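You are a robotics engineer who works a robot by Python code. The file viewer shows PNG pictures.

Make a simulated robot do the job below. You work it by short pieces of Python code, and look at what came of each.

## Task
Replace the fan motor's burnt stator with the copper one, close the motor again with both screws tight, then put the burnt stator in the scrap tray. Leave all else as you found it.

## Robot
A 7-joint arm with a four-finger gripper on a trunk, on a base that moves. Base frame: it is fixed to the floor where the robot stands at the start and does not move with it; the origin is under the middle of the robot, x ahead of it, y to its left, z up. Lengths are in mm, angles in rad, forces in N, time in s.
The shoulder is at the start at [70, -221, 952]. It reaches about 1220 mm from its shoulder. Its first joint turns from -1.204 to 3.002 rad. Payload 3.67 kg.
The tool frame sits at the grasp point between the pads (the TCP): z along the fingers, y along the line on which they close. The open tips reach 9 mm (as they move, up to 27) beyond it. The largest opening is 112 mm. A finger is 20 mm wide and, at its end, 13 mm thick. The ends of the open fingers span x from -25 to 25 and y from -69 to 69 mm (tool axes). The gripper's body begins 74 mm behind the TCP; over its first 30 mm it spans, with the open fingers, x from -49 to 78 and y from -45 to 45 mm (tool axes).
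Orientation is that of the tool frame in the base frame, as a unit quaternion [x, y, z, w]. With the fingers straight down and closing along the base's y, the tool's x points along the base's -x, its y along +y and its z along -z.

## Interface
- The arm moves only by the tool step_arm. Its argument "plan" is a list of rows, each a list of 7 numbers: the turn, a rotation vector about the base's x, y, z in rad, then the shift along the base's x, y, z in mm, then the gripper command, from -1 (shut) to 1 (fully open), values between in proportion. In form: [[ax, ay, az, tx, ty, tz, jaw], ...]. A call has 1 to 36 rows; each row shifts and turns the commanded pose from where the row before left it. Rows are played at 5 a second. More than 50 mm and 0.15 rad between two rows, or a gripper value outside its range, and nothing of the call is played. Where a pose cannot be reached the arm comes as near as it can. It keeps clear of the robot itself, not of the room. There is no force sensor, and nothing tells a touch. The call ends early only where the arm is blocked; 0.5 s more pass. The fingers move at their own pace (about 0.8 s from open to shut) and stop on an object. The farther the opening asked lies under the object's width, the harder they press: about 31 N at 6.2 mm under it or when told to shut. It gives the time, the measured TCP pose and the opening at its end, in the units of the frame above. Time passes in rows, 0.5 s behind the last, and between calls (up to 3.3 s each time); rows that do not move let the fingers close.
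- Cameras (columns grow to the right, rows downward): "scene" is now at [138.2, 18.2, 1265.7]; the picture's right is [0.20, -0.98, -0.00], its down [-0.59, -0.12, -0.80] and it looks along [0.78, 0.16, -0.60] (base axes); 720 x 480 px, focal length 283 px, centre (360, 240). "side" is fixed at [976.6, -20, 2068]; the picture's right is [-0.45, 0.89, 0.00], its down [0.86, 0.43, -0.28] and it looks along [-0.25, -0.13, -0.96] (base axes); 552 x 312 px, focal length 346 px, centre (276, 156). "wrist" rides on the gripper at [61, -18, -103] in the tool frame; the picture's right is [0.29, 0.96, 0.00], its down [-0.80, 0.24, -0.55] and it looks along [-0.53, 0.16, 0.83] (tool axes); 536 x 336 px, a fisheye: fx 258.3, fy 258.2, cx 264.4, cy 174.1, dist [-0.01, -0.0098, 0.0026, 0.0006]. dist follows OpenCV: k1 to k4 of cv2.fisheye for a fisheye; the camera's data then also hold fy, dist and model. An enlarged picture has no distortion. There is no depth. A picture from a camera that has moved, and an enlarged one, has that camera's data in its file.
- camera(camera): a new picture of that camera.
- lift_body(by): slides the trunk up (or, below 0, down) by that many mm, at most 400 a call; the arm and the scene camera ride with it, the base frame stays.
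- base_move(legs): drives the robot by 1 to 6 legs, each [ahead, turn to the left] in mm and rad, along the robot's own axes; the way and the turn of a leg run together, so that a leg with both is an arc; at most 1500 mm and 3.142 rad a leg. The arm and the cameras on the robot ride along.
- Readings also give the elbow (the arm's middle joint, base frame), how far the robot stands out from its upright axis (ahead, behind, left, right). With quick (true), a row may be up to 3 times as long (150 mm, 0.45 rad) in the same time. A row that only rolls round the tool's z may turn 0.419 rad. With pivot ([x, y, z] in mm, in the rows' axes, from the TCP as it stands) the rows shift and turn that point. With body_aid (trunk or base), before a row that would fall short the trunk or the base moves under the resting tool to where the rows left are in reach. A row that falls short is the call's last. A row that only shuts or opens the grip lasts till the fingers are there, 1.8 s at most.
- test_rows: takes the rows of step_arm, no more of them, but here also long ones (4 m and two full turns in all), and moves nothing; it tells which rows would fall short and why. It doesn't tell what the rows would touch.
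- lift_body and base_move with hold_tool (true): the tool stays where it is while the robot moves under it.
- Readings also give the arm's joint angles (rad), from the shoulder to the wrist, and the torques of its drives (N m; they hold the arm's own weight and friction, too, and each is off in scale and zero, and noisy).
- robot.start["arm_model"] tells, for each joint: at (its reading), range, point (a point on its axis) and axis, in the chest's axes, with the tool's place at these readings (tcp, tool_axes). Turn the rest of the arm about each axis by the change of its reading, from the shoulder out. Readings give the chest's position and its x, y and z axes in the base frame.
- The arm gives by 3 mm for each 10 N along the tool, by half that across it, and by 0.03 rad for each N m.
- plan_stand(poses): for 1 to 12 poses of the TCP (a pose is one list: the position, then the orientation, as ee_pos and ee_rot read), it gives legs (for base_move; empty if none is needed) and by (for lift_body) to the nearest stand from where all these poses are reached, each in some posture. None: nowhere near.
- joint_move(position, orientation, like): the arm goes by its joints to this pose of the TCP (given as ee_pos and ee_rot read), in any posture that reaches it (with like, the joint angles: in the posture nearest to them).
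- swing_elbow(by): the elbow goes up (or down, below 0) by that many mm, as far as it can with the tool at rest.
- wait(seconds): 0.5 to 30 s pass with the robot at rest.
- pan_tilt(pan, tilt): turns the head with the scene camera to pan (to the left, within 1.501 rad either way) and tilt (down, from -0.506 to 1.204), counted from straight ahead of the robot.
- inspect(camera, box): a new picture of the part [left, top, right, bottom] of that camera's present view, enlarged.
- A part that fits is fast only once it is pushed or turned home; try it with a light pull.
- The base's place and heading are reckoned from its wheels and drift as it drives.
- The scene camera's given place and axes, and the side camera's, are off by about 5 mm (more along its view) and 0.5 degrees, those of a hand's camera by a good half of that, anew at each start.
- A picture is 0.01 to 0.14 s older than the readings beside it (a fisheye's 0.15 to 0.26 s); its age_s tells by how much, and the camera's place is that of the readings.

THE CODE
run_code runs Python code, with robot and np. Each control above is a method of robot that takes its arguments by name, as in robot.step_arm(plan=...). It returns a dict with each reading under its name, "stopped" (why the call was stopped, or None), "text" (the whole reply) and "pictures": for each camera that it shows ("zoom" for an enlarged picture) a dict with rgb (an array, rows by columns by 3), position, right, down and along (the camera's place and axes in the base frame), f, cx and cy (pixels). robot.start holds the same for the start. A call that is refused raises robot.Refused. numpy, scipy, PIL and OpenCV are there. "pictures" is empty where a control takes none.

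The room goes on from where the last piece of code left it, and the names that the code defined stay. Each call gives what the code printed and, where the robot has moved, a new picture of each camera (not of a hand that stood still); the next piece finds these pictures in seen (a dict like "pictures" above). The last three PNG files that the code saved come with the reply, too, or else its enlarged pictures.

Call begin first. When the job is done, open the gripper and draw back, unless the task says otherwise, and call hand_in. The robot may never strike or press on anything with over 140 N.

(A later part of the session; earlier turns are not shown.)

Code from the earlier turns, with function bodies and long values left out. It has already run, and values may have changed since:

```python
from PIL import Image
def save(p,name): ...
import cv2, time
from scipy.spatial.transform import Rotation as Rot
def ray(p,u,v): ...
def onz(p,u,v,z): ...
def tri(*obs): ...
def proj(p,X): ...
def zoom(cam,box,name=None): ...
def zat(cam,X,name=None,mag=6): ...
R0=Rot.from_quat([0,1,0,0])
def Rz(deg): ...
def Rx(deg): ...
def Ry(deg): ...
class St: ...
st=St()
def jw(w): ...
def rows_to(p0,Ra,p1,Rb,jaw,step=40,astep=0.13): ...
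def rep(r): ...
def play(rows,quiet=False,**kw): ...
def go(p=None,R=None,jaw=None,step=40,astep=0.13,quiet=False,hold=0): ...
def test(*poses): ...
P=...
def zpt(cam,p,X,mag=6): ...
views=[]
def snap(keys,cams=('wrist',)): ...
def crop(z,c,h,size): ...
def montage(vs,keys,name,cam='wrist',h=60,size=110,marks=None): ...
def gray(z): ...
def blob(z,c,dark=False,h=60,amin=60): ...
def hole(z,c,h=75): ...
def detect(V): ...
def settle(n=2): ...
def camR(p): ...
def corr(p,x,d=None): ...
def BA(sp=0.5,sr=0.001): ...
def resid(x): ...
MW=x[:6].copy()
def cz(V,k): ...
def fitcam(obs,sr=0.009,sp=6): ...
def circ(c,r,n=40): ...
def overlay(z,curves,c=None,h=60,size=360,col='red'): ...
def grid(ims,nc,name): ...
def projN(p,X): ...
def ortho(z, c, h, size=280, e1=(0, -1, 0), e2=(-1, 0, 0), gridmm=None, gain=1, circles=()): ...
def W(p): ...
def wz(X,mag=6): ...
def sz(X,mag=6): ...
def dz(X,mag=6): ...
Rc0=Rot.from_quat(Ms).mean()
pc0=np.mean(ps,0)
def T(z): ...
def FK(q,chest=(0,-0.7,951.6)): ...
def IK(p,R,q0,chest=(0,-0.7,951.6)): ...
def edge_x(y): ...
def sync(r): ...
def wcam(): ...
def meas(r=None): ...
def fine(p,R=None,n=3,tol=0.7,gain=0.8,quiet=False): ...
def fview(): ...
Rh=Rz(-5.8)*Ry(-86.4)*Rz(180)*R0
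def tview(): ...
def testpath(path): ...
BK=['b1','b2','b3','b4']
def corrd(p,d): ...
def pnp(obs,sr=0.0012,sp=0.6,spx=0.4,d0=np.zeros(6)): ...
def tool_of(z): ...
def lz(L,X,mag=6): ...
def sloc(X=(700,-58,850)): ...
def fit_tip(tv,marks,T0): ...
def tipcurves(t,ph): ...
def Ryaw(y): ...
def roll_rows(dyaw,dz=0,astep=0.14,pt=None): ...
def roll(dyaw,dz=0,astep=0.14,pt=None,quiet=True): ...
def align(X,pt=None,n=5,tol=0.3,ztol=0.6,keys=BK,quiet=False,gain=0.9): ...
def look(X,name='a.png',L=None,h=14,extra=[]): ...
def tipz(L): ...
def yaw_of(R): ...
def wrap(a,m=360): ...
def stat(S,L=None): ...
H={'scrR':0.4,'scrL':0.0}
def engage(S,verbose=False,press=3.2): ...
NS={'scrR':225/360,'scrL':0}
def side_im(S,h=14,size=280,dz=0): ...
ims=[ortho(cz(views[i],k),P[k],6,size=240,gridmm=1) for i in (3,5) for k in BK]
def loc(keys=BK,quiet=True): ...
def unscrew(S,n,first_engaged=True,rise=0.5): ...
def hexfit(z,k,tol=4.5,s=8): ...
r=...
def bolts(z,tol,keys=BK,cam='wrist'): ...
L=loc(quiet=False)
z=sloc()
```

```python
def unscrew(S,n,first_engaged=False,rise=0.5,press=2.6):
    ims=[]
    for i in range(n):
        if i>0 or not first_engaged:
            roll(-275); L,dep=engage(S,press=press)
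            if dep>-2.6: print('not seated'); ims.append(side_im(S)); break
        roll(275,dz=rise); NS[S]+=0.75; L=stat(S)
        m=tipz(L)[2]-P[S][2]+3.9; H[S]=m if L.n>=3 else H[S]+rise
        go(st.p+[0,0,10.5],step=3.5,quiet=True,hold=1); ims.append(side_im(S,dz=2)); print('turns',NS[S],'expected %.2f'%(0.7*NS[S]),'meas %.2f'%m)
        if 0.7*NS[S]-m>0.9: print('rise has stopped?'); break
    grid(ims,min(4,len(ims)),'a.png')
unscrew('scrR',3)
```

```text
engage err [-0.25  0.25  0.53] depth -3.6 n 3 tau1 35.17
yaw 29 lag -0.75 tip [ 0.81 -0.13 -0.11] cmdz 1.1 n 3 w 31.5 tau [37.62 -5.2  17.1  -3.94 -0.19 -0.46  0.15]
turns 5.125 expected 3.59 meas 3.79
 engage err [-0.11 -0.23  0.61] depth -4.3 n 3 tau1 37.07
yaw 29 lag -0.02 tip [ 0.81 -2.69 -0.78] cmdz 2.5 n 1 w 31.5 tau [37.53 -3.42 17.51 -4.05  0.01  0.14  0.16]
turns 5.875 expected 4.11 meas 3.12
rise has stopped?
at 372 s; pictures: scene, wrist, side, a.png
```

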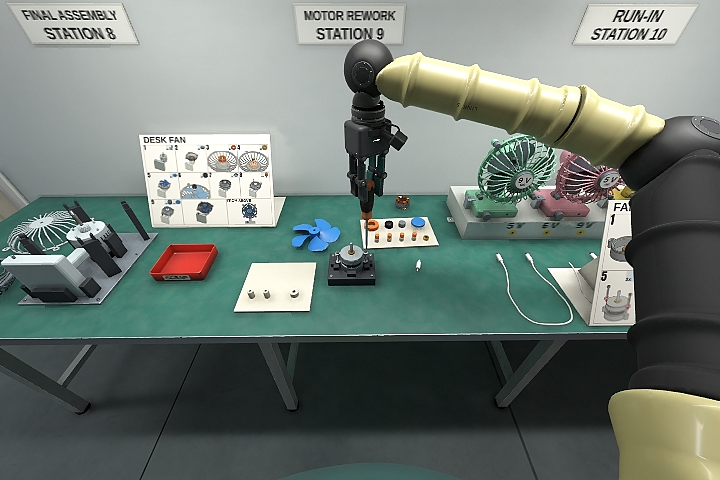

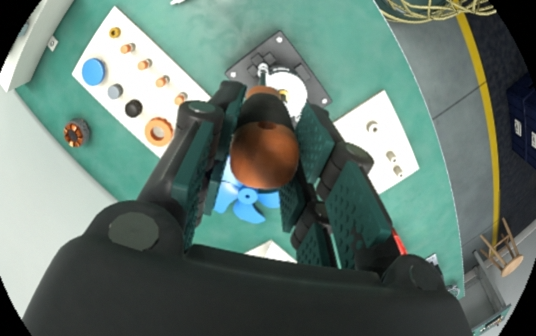

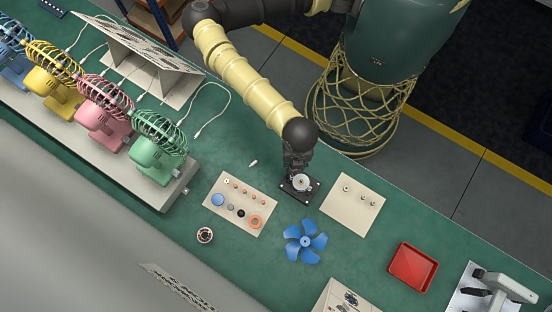

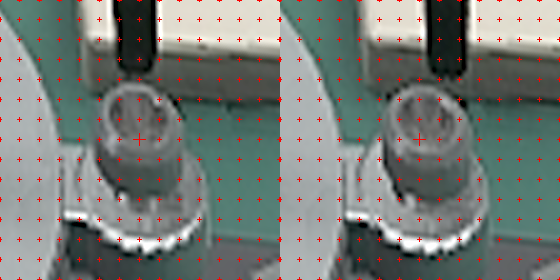

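```python
def roll(dyaw,dz=0,astep=0.14,pt=None,quiet=True,hold=2):
    r=play(roll_rows(dyaw,dz,astep,pt)+[[0,0,0,0,0,0,float(st.jaw)]]*hold,quiet); st.yaw+=dyaw; return r
H['scrR']=3.6
roll(-275); L,dep=engage('scrR',press=2)
ims=[]
for da in (95,90,90):
    roll(da); L=stat('scrR'); ims.append(side_im('scrR',dz=2))
go(st.p+[0,0,10.5],step=3.5,quiet=True,hold=1); ims.append(side_im('scrR',dz=2)); grid(ims,4,'a.png')
```

```text
engage err [-0.34  0.35 -0.62] depth -3.7 n 3 tau1 36.42
yaw -151 lag -0.07 tip [ 0.   -0.86 -0.1 ] cmdz 1.8 n 2 w 31.5 tau [36.44 -6.05 16.78 -6.17 -0.23 -0.03  0.09]
yaw -61 lag 0.03 tip [ 1.15 -1.25 -0.06] cmdz 1.8 n 2 w 31.5 tau [38.65 -4.97 18.15 -5.63 -0.46 -0.25  0.06]
yaw 29 lag -0.17 tip [ 0.94 -0.24 -0.33] cmdz 1.8 n 3 w 31.5 tau [39.24 -3.29 18.85 -3.91 -0.12 -0.05  0.17]
at 392 s; pictures: scene, wrist, side, a.png
```

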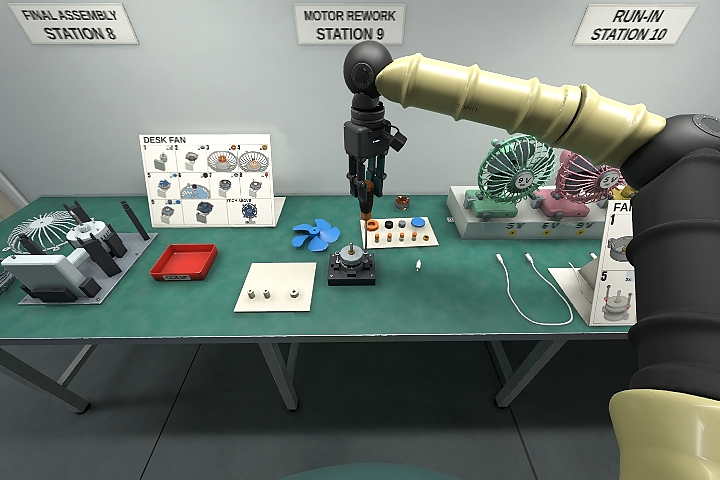

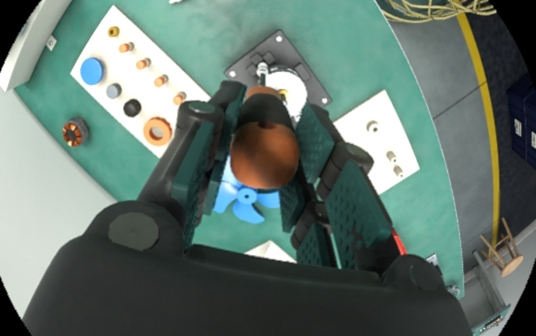

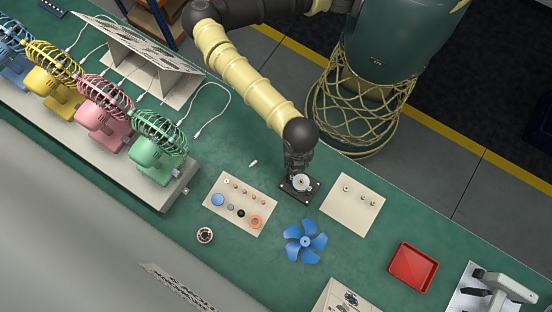

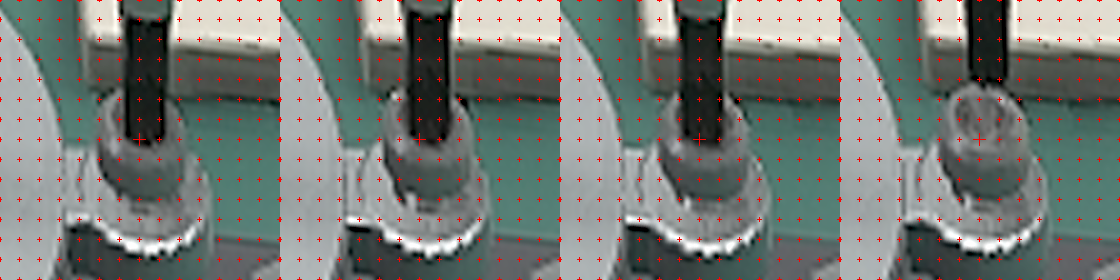

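```python
def move_screw(S0,S1,yaw):
    go(st.p+[0,0,45],step=15,quiet=True)
    roll(yaw-st.yaw,hold=0)
    go(st.p+(P[S1]-P[S0]),step=20,quiet=True,hold=2)
    L=loc(); X=P[S1]+[0,0,H[S1]+10]; go(st.p+X-tipz(L),step=10,quiet=True,hold=2)
    L=loc(); X=P[S1]+[0,0,H[S1]+2.5]; go(st.p+X-tipz(L),step=3,quiet=True,hold=2)
    return align(X,n=3,tol=0.5,ztol=0.9)
L=move_screw('scrR','scrL',-196)
look(P['scrL'],L=L);
```

```text
align 0 [-0.04  0.4   0.88] ['b1', 'b3', 'b4'] tilt [-0.28 -0.14]
at 404 s; pictures: scene, wrist, side, a.png
```

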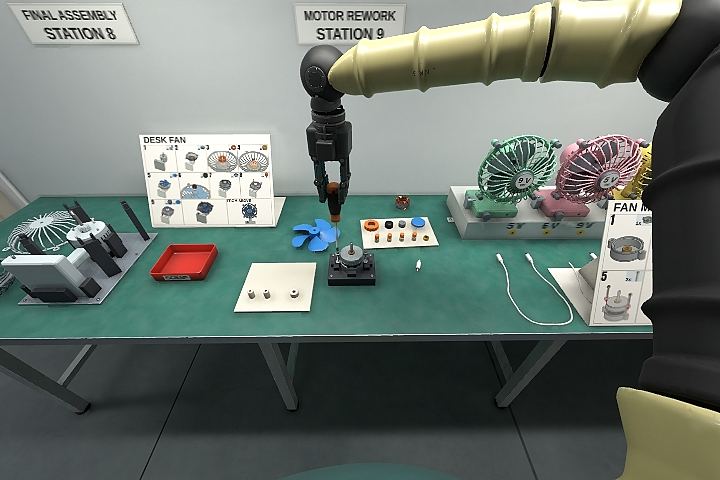

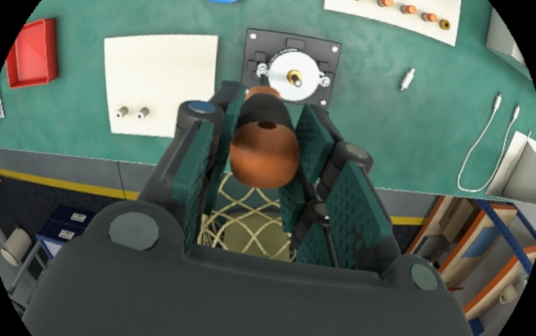

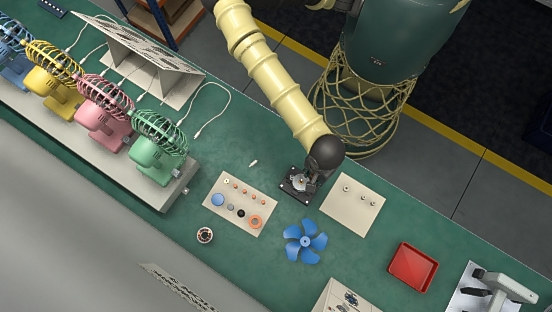

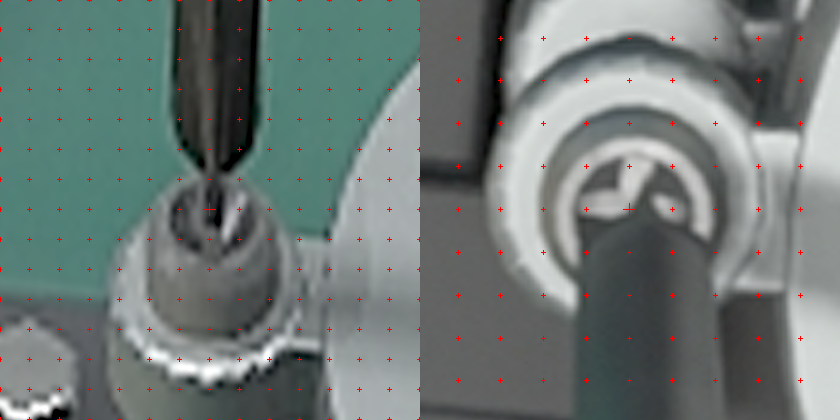

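```python
L,dep=engage('scrL',press=4.2)
if dep<-3:
    for da in (4,4,4,8,10,20):
        roll(da,hold=1); L=stat('scrL')
    go(st.p+[0,0,1.0],quiet=True)
    roll(175,dz=0.4); L=stat('scrL'); NS['scrL']=220/360; H['scrL']=0.43
    go(st.p+[0,0,10.5],step=3.5,quiet=True,hold=1)
look(P['scrL']);
```

```text
engage err [-0.04  0.4   0.88] depth -4.2 n 3 tau1 36.43
yaw -192 lag -0.47 tip [ 0.32  1.   -3.95] cmdz -3.0 n 1 w 31.5 tau [35.37 -4.37 15.16 -7.18 -0.19 -0.19  0.04]
yaw -188 lag -0.94 tip [ 0.32 -1.5  -3.74] cmdz -3.0 n 1 w 31.5 tau [35.55 -4.15 15.37 -7.06 -0.28 -0.36 -0.26]
yaw -184 lag -0.54 tip [-0.27  0.25 -3.93] cmdz -3.0 n 2 w 31.5 tau [36.33 -4.22 15.02 -7.49 -0.47 -0.27 -0.11]
yaw -176 lag -0.57 tip [ 0.13 -1.42 -3.79] cmdz -3.0 n 1 w 31.5 tau [35.3  -5.34 15.04 -7.3  -0.38 -0.01 -0.03]
yaw -166 lag -0.39 tip [-0.34 -0.03 -3.48] cmdz -3.0 n 2 w 31.5 tau [37.38 -3.44 16.72 -7.48 -0.43 -0.18  0.08]
yaw -146 lag -0.18 tip [-0.24  0.34 -4.1 ] cmdz -3.0 n 3 w 31.5 tau [37.73 -3.49 17.06 -7.34 -0.37 -0.41  0.02]
yaw 29 lag -0.27 tip [ 1.01  0.24 -3.43] cmdz -1.6 n 2 w 31.5 tau [40.19 -3.18 16.87 -4.53 -0.34  0.11  0.12]
at 416 s; pictures: scene, wrist, side, a.png
```

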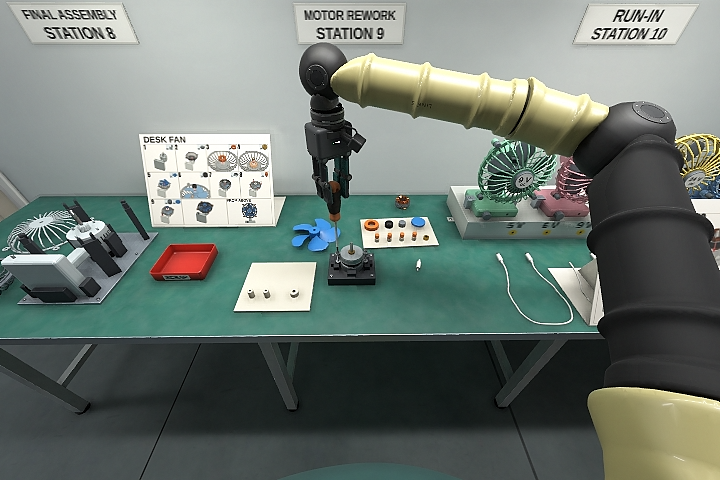

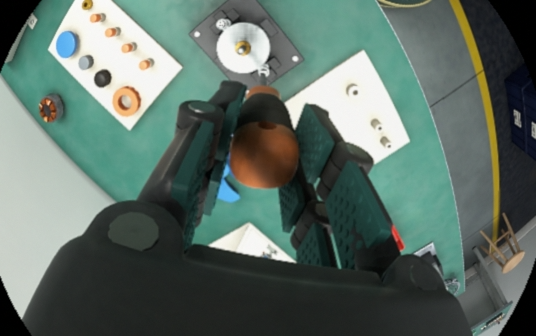

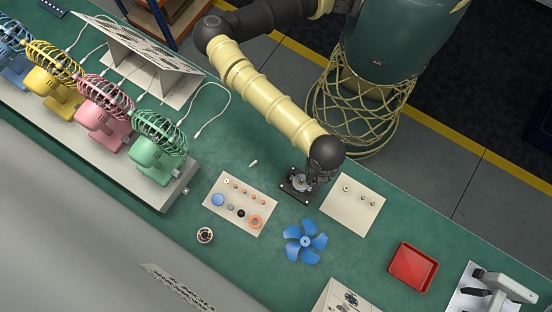

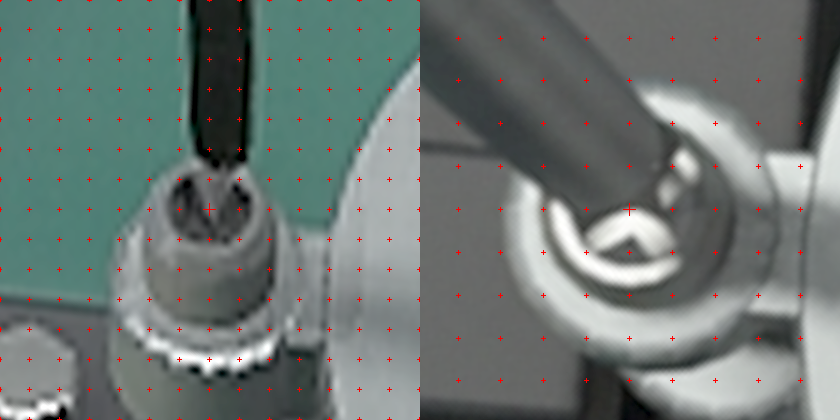

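```python
def unscrew(S,n,rise=0.5,press=2.6):
    ims=[]
    for i in range(n):
        roll(-275); L,dep=engage(S,press=press)
        if dep>-2.6: print('not seated'); ims.append(side_im(S)); break
        roll(275,dz=rise if H[S]<3.6 else 0); NS[S]+=0.75; L=stat(S)
        H[S]=min(3.7,0.7*NS[S])
        go(st.p+[0,0,10.5],step=3.5,quiet=True,hold=1); ims.append(side_im(S,dz=2)); print('turns',NS[S],'expected %.2f'%H[S],'meas %.2f'%(tipz(L)[2]-P[S][2]+3.9))
    grid(ims,min(4,len(ims)),'a.png')
unscrew('scrL',4)
```

```text
engage err [0.44 0.25 0.15] depth -4.0 n 2 tau1 37.62
yaw 29 lag -0.02 tip [ 0.99 -0.14 -2.99] cmdz 0.3 n 2 w 31.5 tau [40.7  -2.24 18.69 -4.57 -0.23 -0.15  0.08]
turns 1.3611111111111112 expected 0.95 meas 0.91
 engage err [ 0.58 -0.01 -0.15] depth -3.7 n 2 tau1 39.17
yaw 29 lag 0.01 tip [ 0.35 -0.17 -2.37] cmdz 2.1 n 2 w 31.5 tau [40.42 -2.66 17.84 -4.78 -0.28  0.04  0.1 ]
turns 2.111111111111111 expected 1.48 meas 1.53
 engage err [0.02 0.13 0.31] depth -3.9 n 2 tau1 39.56
yaw 29 lag -0.15 tip [ 1.25  0.27 -1.96] cmdz 3.1 n 2 w 31.5 tau [41.97 -2.16 18.41 -4.91 -0.35  0.61  0.08]
turns 2.861111111111111 expected 2.00 meas 1.94
 engage err [-0.25 -0.44  0.11] depth -3.8 n 2 tau1 35.51
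yaw 29 lag -0.18 tip [ 0.11 -0.11 -1.28] cmdz 3.2 n 2 w 31.5 tau [39.53 -2.41 16.88 -4.55 -0.3   0.33  0.08]
turns 3.611111111111111 expected 2.53 meas 2.62
at 494 s; pictures: scene, wrist, side, a.png
```

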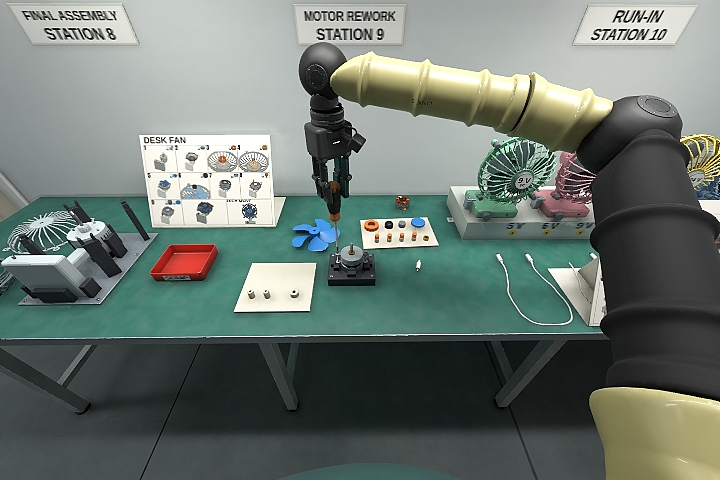

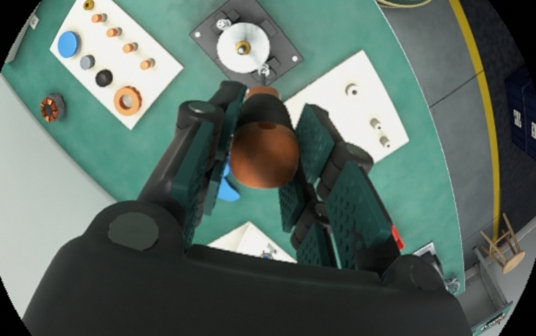

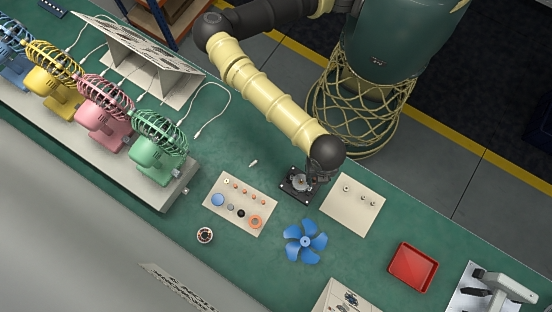

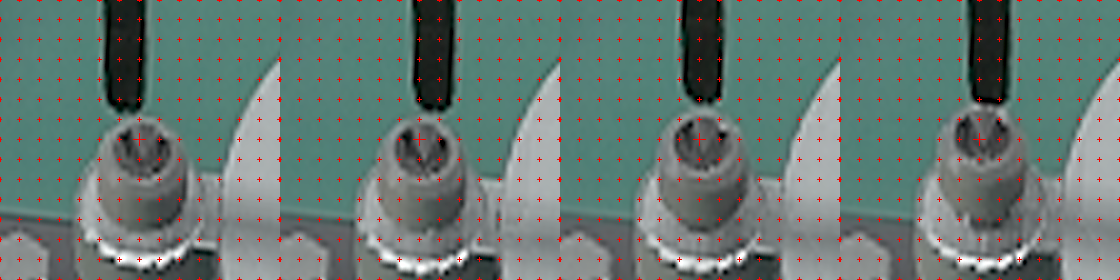

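```python
unscrew('scrL',4)
```

```text
engage err [-0.48 -0.2  -0.17] depth -4.0 n 2 tau1 35.86
yaw 29 lag -0.17 tip [ 0.68  0.12 -0.27] cmdz 4.1 n 2 w 31.5 tau [39.49 -2.93 16.56 -4.55 -0.21  0.1   0.08]
turns 4.361111111111111 expected 3.05 meas 3.63
 engage err [ 0.04  0.02 -0.46] depth -3.6 n 2 tau1 36.73
yaw 29 lag -0.17 tip [ 0.99 -0.2   0.15] cmdz 5.7 n 2 w 31.5 tau [40.91 -2.13 18.16 -4.95 -0.37  0.25  0.11]
turns 5.111111111111111 expected 3.58 meas 4.05
 engage err [-0.47 -0.06  0.34] depth -4.1 n 2 tau1 35.7
yaw 29 lag -1.12 tip [ 0.99 -0.37 -1.72] cmdz 6.4 n 2 w 29.7 tau [43.47 -3.45 21.08 -5.3  -0.22 -0.21 -0.38]
turns 5.861111111111111 expected 3.70 meas 2.18
 engage err [ 0.05 -0.31  0.05] depth -5.7 n 2 tau1 39.46
yaw 29 lag -0.08 tip [ 1.66 -0.94 -1.2 ] cmdz 6.7 n 2 w 29.7 tau [44.62 -2.72 21.21 -5.71 -0.18 -0.03  0.15]
turns 6.611111111111111 expected 3.70 meas 2.70
at 570 s; pictures: scene, wrist, side, a.png
```

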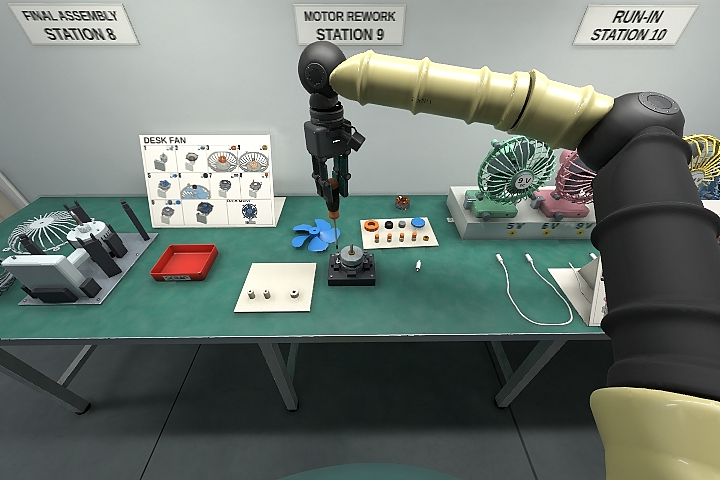

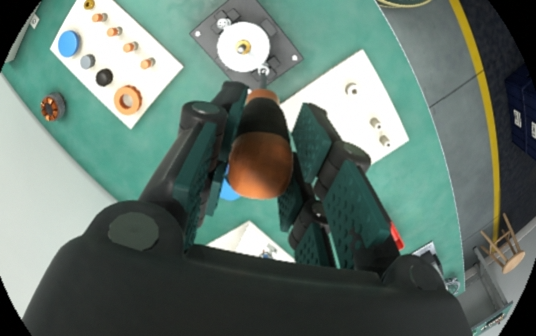

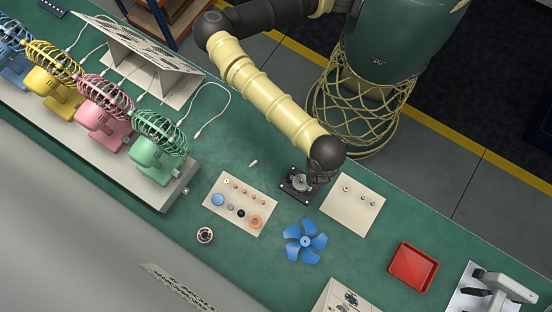

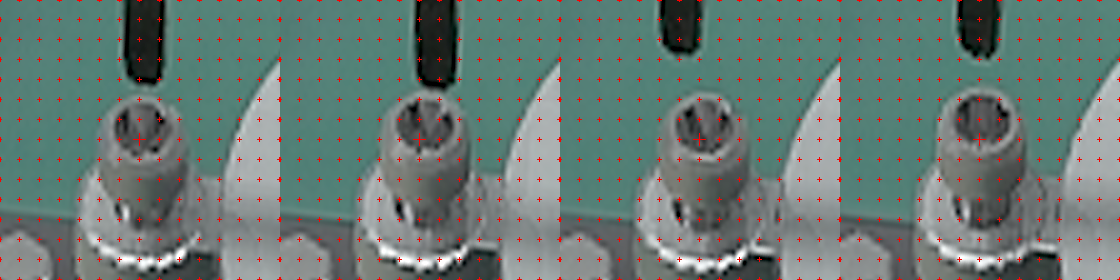

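```python
go(st.p+[0,0,12],step=4,quiet=True,hold=2)
L=loc(quiet=False); z=sloc(); save(z,'b.png')
zz=lz(L,P['scrL']); zr=lz(L,P['scrR'])
ims=[ortho(zz,P['scrL']+[0,0,4],10,size=536,gridmm=2,gain=1.3),ortho(zr,P['scrR']+[0,0,3.7],10,size=536,gridmm=2,gain=1.3)]
tview(); 
z2_=sz(L.p+[0,0,-30],6); ims.append(Image.fromarray(z2_['rgb']).crop((92,0,628,480)).point(lambda v:int(255*(v/255)**0.6)))
grid(ims,2,'a.png')
```

```text
loc [ 706.62  -18.69 1078.97] ['b2', 'b4'] res 0.12 d [ 0.02  0.06 -0.06] [-1.36 -0.71 -0.62] ee [707.2, -19.8, 1078.7]
at 571 s; pictures: scene, wrist, side, b.png, a.png
```

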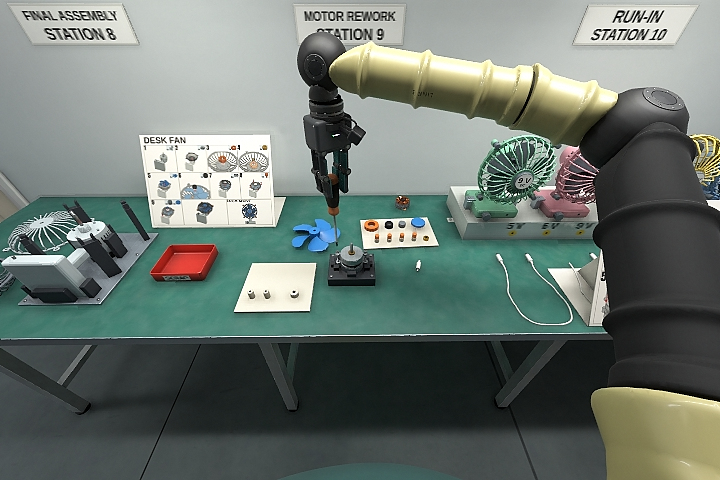

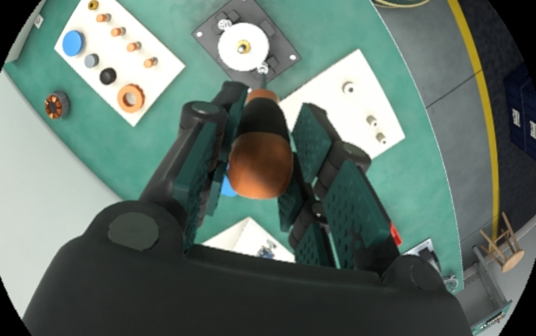

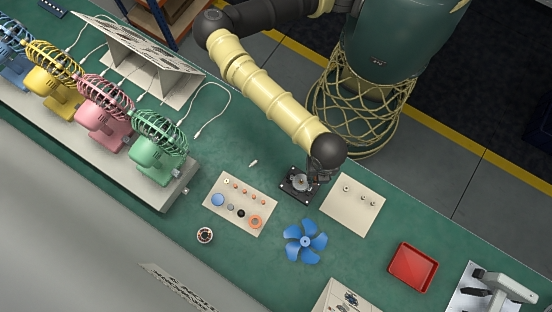

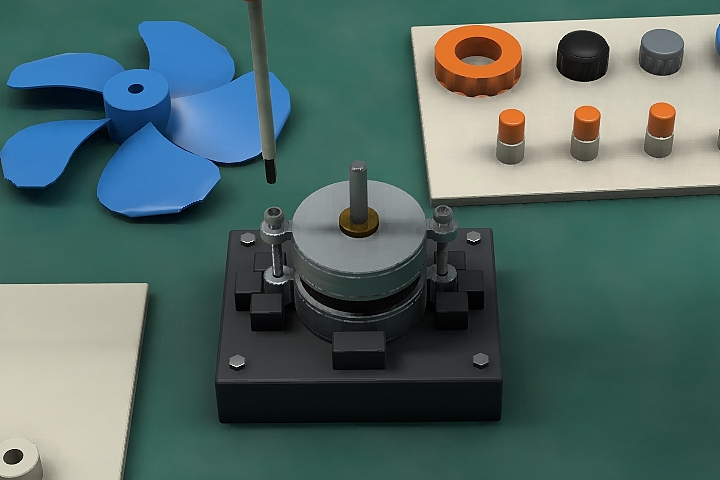

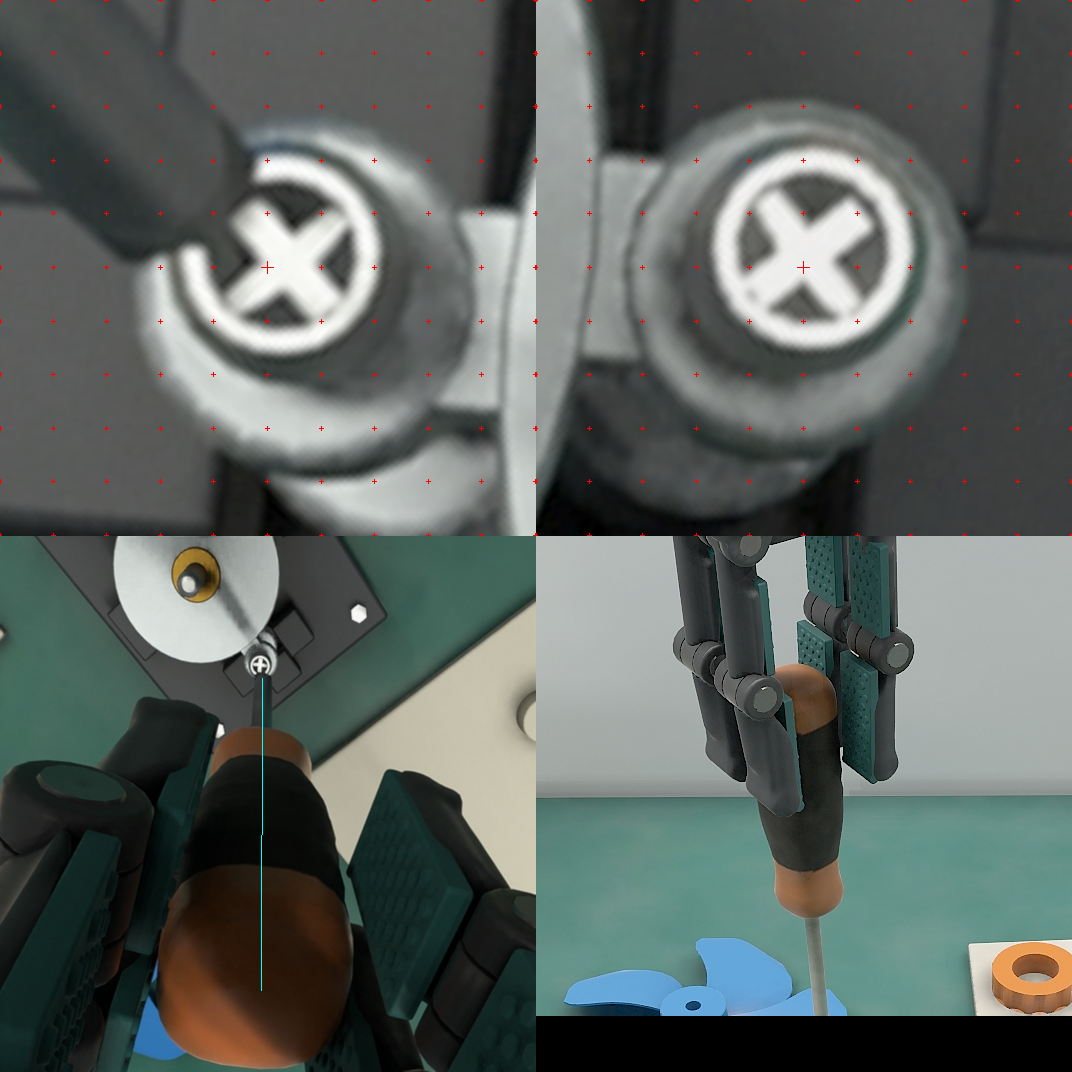

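```python
go(st.p+[0,0,35],step=15,quiet=True)
go([670,-150,1075],step=20,quiet=True)
tv=[];ims=[]
for yaw in (-6,-96,-186):
    roll(yaw-st.yaw,pt=np.zeros(3)); settle(0.5)
    L=loc(quiet=False); zz=sloc(); z=corrd(sz(L.p+[0,0,-85],4),zz['d']); tv.append((L,z))
    im=ortho(z,L.p+L.R.apply([0,0,90]),115,size=920,e1=(0,-1,0),e2=(0,0,-1),gridmm=5,gain=1.8).crop((310,0,610,920)); ims.append(im)
grid(ims,3,'a.png')
```

```text
loc [ 670.07 -145.6  1065.31] ['b1', 'b2', 'b3'] res 0.06 d [ 0.01  0.   -0.03] [ 0.27 -0.09  0.49] ee [670.4, -145.8, 1065.6]
loc [ 670.7  -145.52 1065.26] ['b3', 'b4'] res 0.08 d [-0.   -0.02  0.  ] [ 0.46  0.11 -1.11] ee [670.4, -145.3, 1065.0]
loc [ 670.23 -146.38 1065.68] ['b1', 'b2', 'b3', 'b4'] res 0.20 d [-0.04 -0.   -0.01] [-0.14 -1.01 -0.23] ee [670.0, -145.7, 1065.1]
at 584 s; pictures: scene, wrist, side, a.png
```

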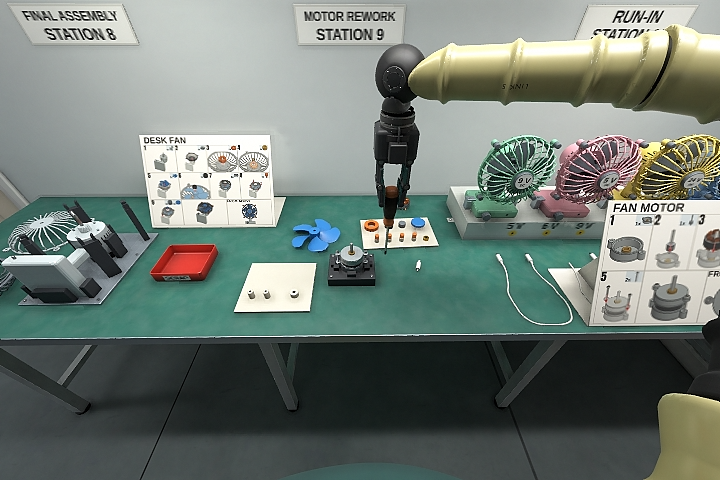

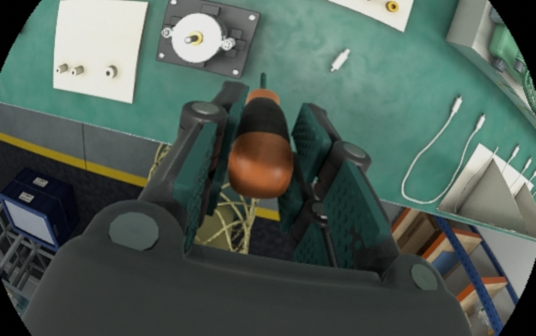

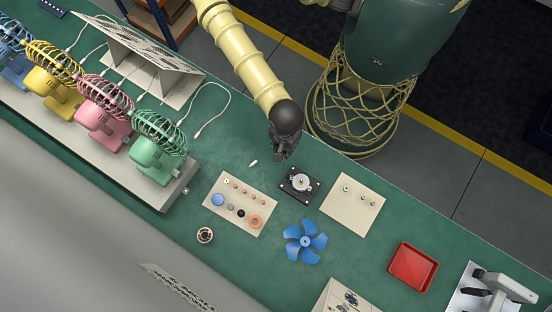

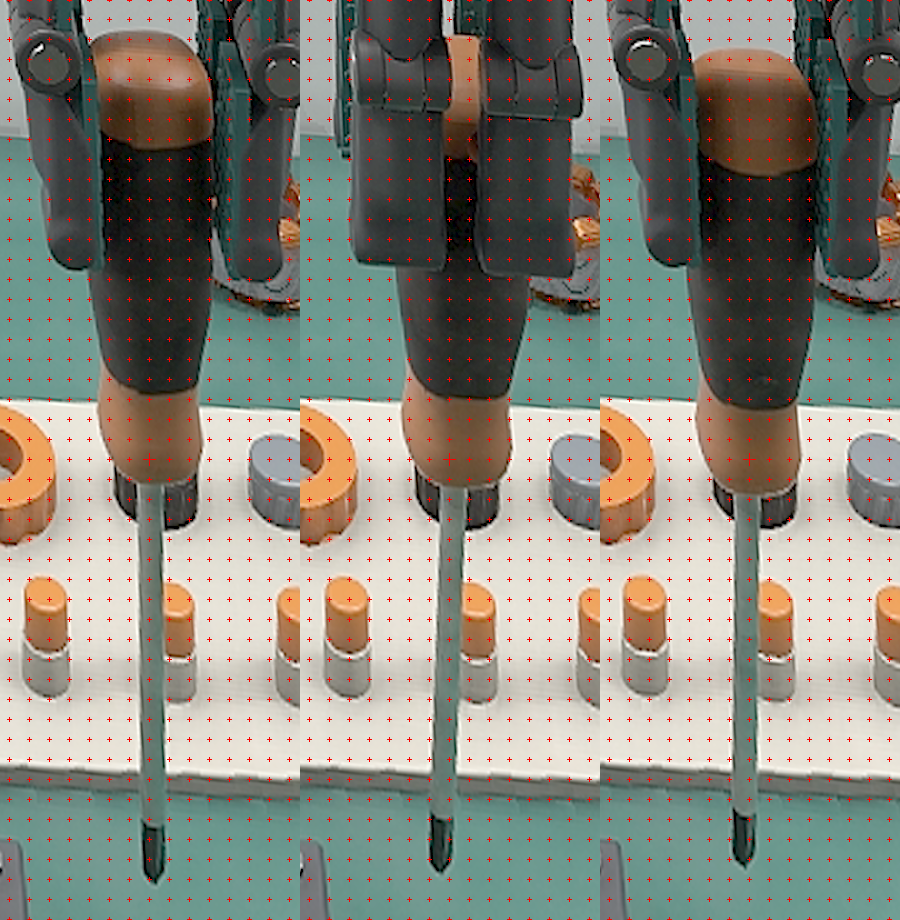

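```python
r=robot.lift_body(by=220,hold_tool=True); st.last=r; rep(r)
robot.pan_tilt(pan=-0.1,tilt=0.95)
Rh2=Rz(-7.6)*Ry(-86.4)*Rz(180)*R0*Rz(-90)
print(Rh2.as_matrix().T)
dn_path=[([640,-200,1080],Rz(-186.2)*R0),([620,-300,985],Rz(-6.2)*Ry(-45)*Rz(180)*R0),([540,-305,900],Rh),([540,-305,900],Rh2),([440,-294,860],Rh2),([440,-294,815],Rh2)]
if testpath(dn_path):
    for p,R in dn_path: r=go(p,R,step=15,astep=0.08)
```

```text
t 587.3 pos [ 671.3 -145.  1064.6] err [  1.3   5.  -10.4] rerr(deg) [0.24 0.22 0.16] w 29.7 stop None
   q [1.98 0.73 1.04 1.99 1.76 1.22 1.25] tau [40.2  -5.82 20.08 -4.73 -0.13  0.02  0.01]
[[ 0.13  0.99  0.  ]
 [ 0.06 -0.01  1.  ]
 [ 0.99 -0.13 -0.06]]
every row is in reach
t 589.7 pos [ 639.6 -196.9 1069.3] err [ -0.4   3.1 -10.7] rerr(deg) [0.13 0.22 0.01] w 29.7 stop None
   q [2.03 0.85 1.   2.08 1.74 1.24 1.23] tau [36.84 -8.91 19.26 -4.28 -0.2  -0.02  0.06]
t 592.1 pos [ 620.9 -296.6  974.9] err [  0.9   3.4 -10.1] rerr(deg) [0.19 0.24 0.07] w 29.7 stop None
   q [1.87 1.14 0.79 2.4  0.4  1.15 1.77] tau [26.18 -9.26 16.91  2.72 -1.58  0.18  0.08]
t 594.6 pos [ 540.4 -298.7  890.3] err [ 0.4  6.3 -9.7] rerr(deg) [ 0.38 -0.05  0.03] w 29.7 stop None
   q [ 1.34  1.02  0.67  2.32 -0.82  1.72  2.2 ] tau [23.63  5.45 10.89  9.75 -1.79  1.06  0.06]
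t 599.0 pos [ 540.9 -301.   891. ] err [ 0.9  4.  -9. ] rerr(deg) [ 0.15 -0.11 -0.03] w 29.7 stop None
   q [ 1.44  0.92  0.53  2.31 -0.73  1.83  0.71] tau [26.09  2.68  9.92  8.99 -1.61  1.11  0.16]
t 601.0 pos [ 439.3 -288.9  851.8] err [-0.7  5.1 -8.2] rerr(deg) [ 0.27 -0.11 -0.04] w 29.7 stop None
   q [ 0.99  1.05  0.81  2.34 -1.02  1.84  0.54] tau [17.4  12.01  7.31 12.14 -1.9   0.9   0.12]
t 602.1 pos [ 440.2 -291.8  805.2] err [ 0.2  2.2 -9.8] rerr(deg) [ 0.15 -0.11 -0.03] w 29.7 stop None
   q [ 0.94  1.    0.82  2.23 -1.02  1.85  0.6 ] tau [18.19 13.39  6.96 11.7  -1.79  1.03  0.11]
at 602 s; pictures: scene, wrist, side
```

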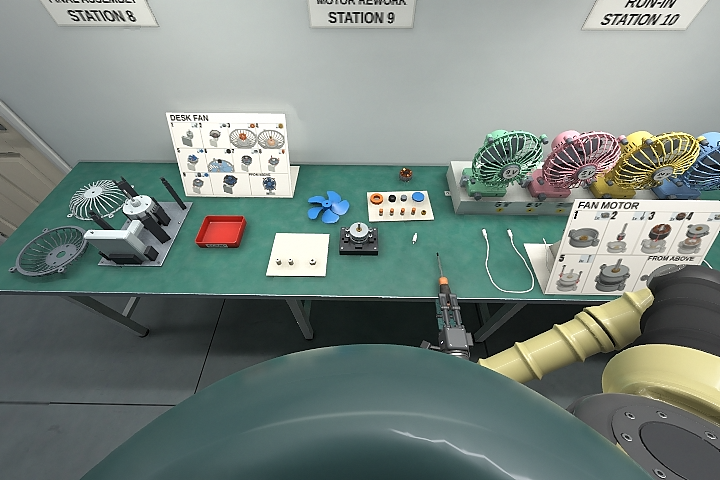

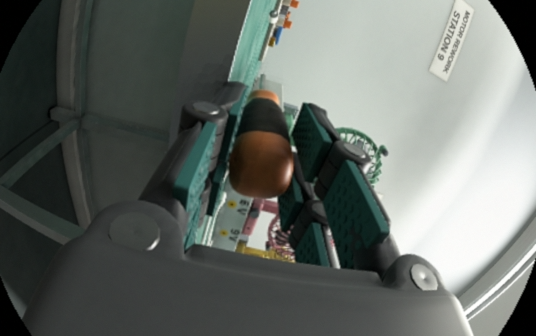

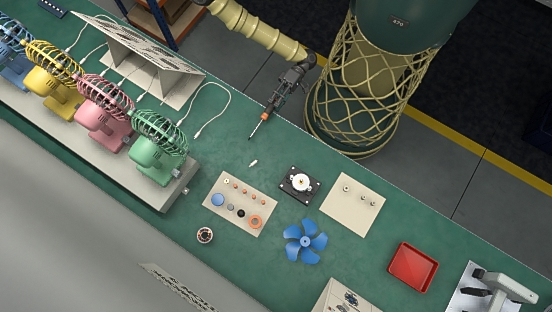

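```python
def resync():
    m,Rm=meas(); st.p=m.copy()
_fine=fine
def fine(p,R=None,**kw):
    m=_fine(p,R,**kw); st.p=(np.array(p,float)+m)/2; return m
resync()
fine([443,-292.2,802],Rh2)
ez=wz([500,-300,790],3); save(ez,'a.png')
for i in range(4):
    r=go(st.p+[0,0,-1.5],hold=1); print(meas()[0])
ez=wz([500,-300,790],3); save(ez,'b.png'); save(dz([470,-296,797],6),'c.png')
```

```text
fine: at [ 443.59 -292.08  803.2 ] err [0.59 0.12 1.2 ] cmd-off [ 0.08 -1.64 -0.34] rerr [ 0.2  -0.11  0.01] w 29.7
t 605.4 pos [ 444.6 -290.5  799.8] err [ 1.3   1.64 -1.3 ] rerr(deg) [ 0.15 -0.11 -0.03] w 29.7 stop None
   q [ 0.94  0.99  0.82  2.22 -1.02  1.84  0.61] tau [17.15 12.73  7.32 11.35 -1.73  1.11  0.08]
[ 443.98 -290.99  799.71]
t 605.9 pos [ 444.8 -290.9  799.4] err [ 1.5   1.24 -0.2 ] rerr(deg) [ 0.15 -0.11 -0.03] w 29.7 stop None
   q [ 0.94  0.99  0.82  2.22 -1.02  1.84  0.61] tau [17.16 13.06  7.17 11.35 -1.85  1.09  0.14]
[ 444.18 -291.39  799.27]
t 606.4 pos [ 443.7 -291.2  797.6] err [ 0.4   0.94 -0.5 ] rerr(deg) [ 0.15 -0.11 -0.03] w 29.7 stop None
   q [ 0.93  0.99  0.82  2.21 -1.02  1.84  0.61] tau [17.46 13.18  6.8  11.64 -1.61  0.87  0.15]
[ 443.79 -291.17  797.66]
t 607.0 pos [ 443.2 -290.8  797.2] err [-0.1   1.34  0.6 ] rerr(deg) [ 0.12 -0.56 -0.03] w 29.7 stop None
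   q [ 0.93  0.98  0.82  2.21 -1.02  1.85  0.61] tau [16.29 13.23  5.49  9.51 -0.49  0.3   0.13]
[ 443.64 -290.68  797.04]
at 607 s; pictures: scene, wrist, side, a.png, b.png, c.png
```

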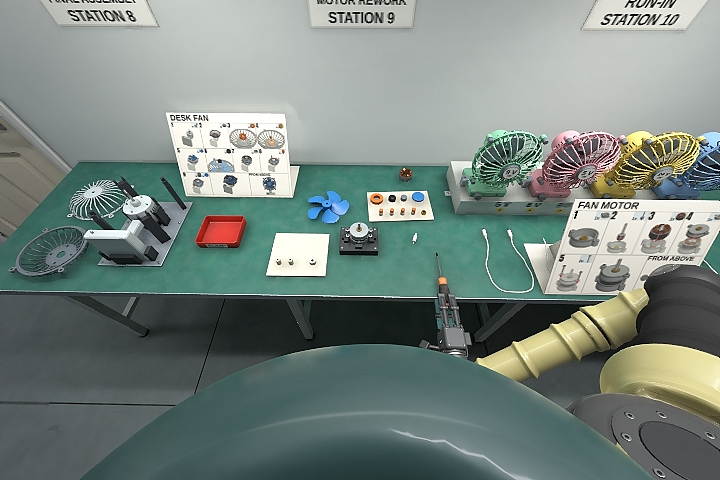

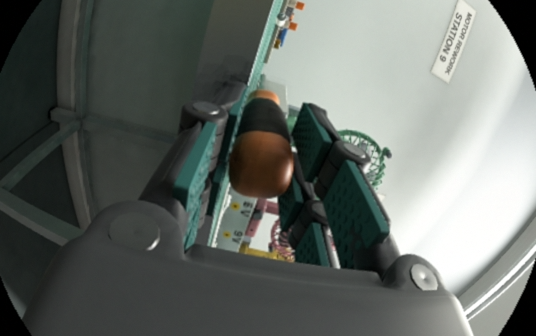

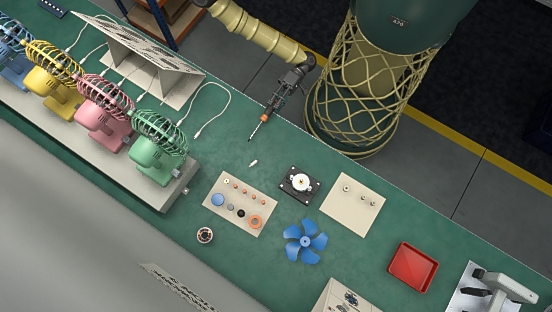

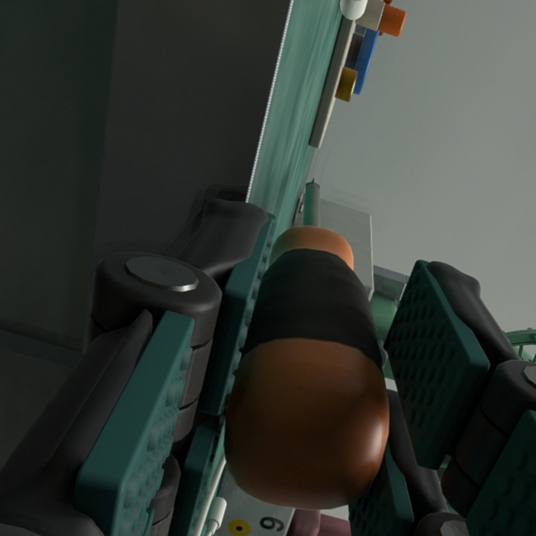

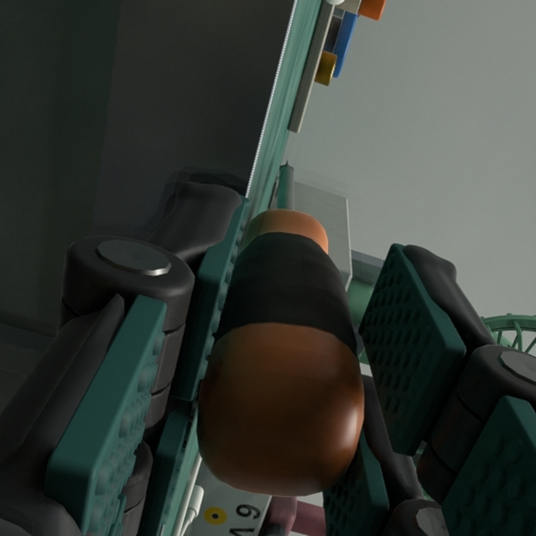

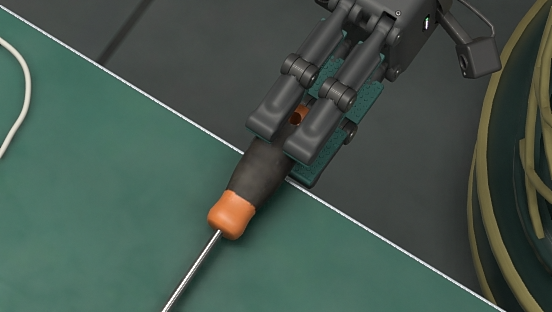

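```python
go(jaw=jw(33),hold=3); save(dz([470,-296,797],6),'a.png')
go(jaw=jw(42),hold=5); save(dz([470,-296,797],6),'b.png')
```

```text
t 608.4 pos [ 444.4 -291.1  795.2] err [ 1.1   1.04 -1.4 ] rerr(deg) [0.17 0.01 0.08] w 32.4 stop None
   q [ 0.93  0.99  0.82  2.21 -1.01  1.84  0.61] tau [17.45 13.47  6.8  11.52 -1.61  0.93  0.12]
t 610.0 pos [ 444.3 -290.9  795.8] err [ 1.    1.24 -0.8 ] rerr(deg) [0.17 0.01 0.08] w 41.5 stop None
   q [ 0.93  0.99  0.82  2.21 -1.01  1.84  0.61] tau [17.17 12.84  6.74 11.57 -1.57  0.97  0.09]
at 610 s; pictures: scene, wrist, side, a.png, b.png
```

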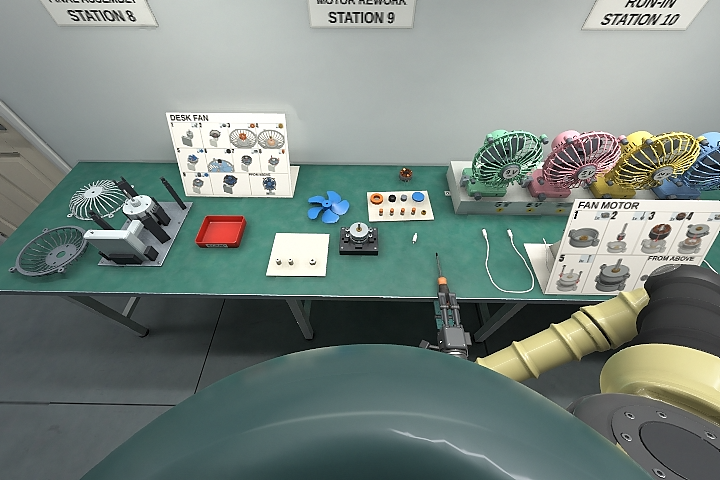

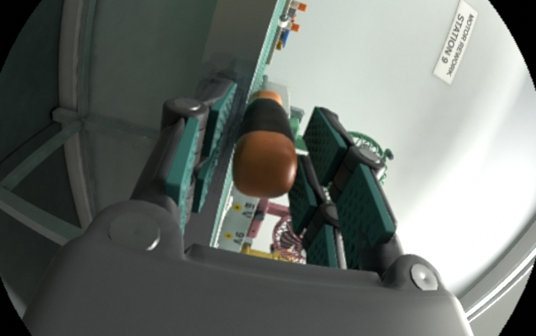

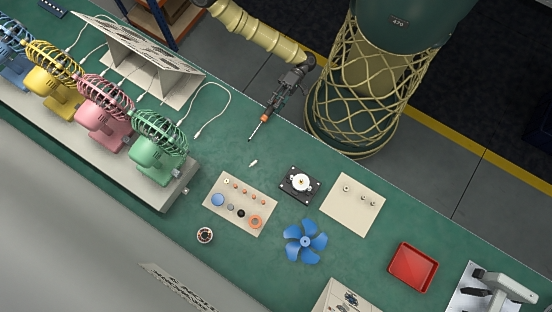

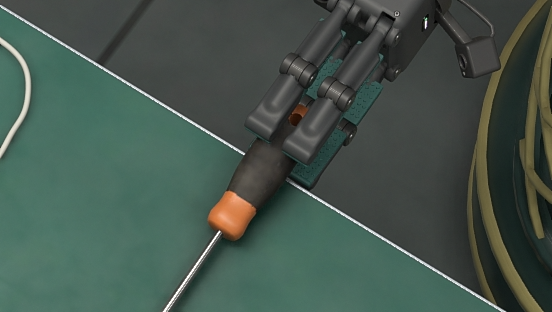

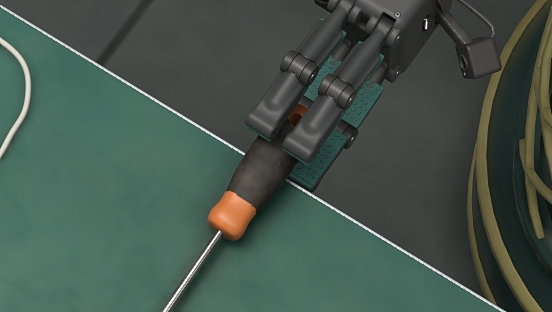

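```python
go(jaw=jw(52),hold=1,quiet=True)
d2=Rh2.apply([0,0,1])
go(st.p-52*d2,step=8)
path=[([392,-287,875],Rh2),([540,-305,900],Rh2),([540,-305,900],Rh),([590,-310,915],Rz(-6.2)*Ry(-45)*Rz(180)*R0),([600,-250,950],Rz(-186.2)*R0),([620,-150,960],Rz(-96)*R0),([680,-30,960],Rz(-6.3)*R0)]
if testpath(path):
    for p,R in path: r=go(p,R,step=30,astep=0.13,quiet=True)
    st.yaw=-6.3
    r=robot.lift_body(by=-280,hold_tool=True); st.last=r; rep(r); print(r['trunk travel left (down, up)'])
    robot.pan_tilt(pan=-0.05,tilt=0.68)
```

```text
t 612.7 pos [ 394.1 -284.   798.3] err [ 2.24  1.28 -1.56] rerr(deg) [ 0.22 -0.06  0.14] w 51.7 stop None
   q [ 0.77  1.03  0.92  2.25 -1.13  1.85  0.54] tau [13.16 15.58  5.45 12.31 -1.7   0.92  0.14]
every row is in reach
t 633.2 pos [680.5 -31.4 960.3] err [ 0.5 -1.4  0.3] rerr(deg) [-0.01 -0.11 -0.35] w 51.7 stop None
   q [ 1.82  0.58  1.59  1.85  1.81  1.66 -1.74] tau [41.82 -2.54 20.23 -4.72 -0.32 -0.14  0.13]
[-465.0, 375.0]
at 634 s; pictures: scene, wrist, side
```

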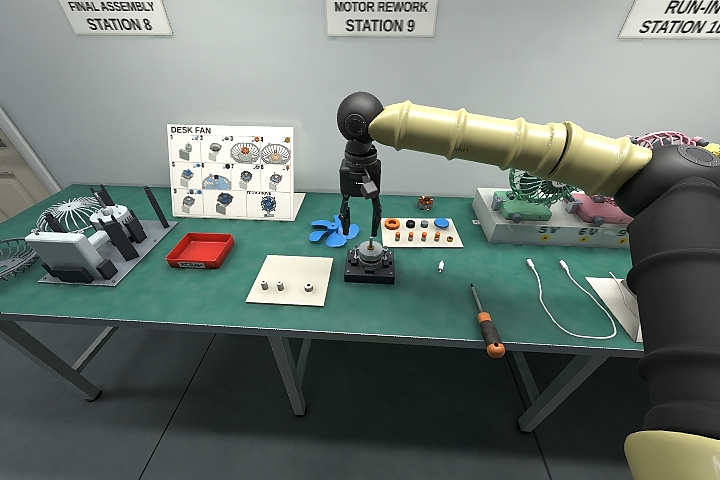

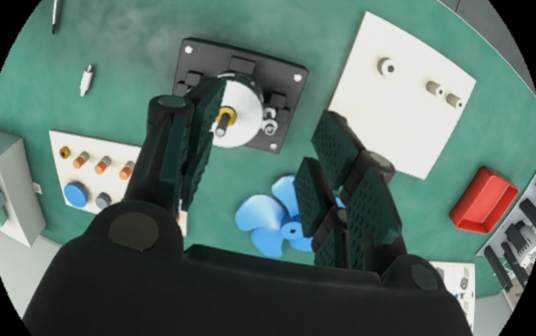

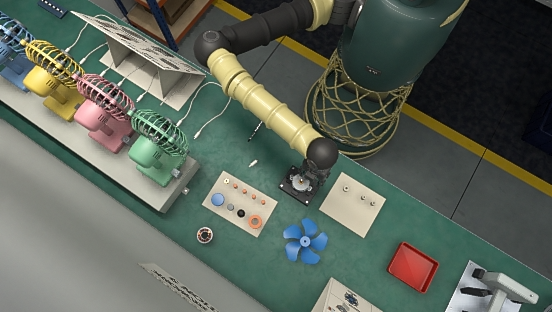

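```python
JX=np.array([np.cos(np.radians(-6.3)),np.sin(np.radians(-6.3)),0]); JY=np.array([-JX[1],JX[0],0])
M0=np.array([701.15,-58.15,0])
go([712,-58,935],jaw=1,quiet=True,hold=2)
L=loc(quiet=False); zA=lz(L,M0+[0,0,850],3.2); zS=sloc()
def motor_curves(c=M0):
    cs=[circ(c+[0,0,859],30),circ(c+[0,0,862.5],8.5),circ(c+[0,0,894.5],4)]
    for s in (1,-1):
        cs+= [circ(c+s*38*JY+[0,0,859.3],6),circ(c+s*38*JY+[0,0,867.3],3.7),circ(c+s*38*JY+[0,0,829],6)]
    return cs
a=overlay(zA,motor_curves()); b=overlay(zS,motor_curves(),proj(zS,M0+[0,0,850]),110,660)
a.resize((804,804),Image.BICUBIC).save('a.png'); b.save('b.png')
z9=corr(views[9]['wrist'],MW,views[9]['d'])
ortho(zS,M0+[0,0,850],50,size=900,e1=-JY,e2=(0,0,-1),gridmm=5,gain=1.5).save('c.png')
```

```text
loc [710.41 -58.91 935.17] ['b1', 'b2', 'b3', 'b4'] res 0.46 d [0.08 0.07 0.04] [-0.84 -0.53  0.8 ] ee [710.7, -59.9, 935.0]
at 635 s; pictures: scene, wrist, side, a.png, b.png, c.png
```

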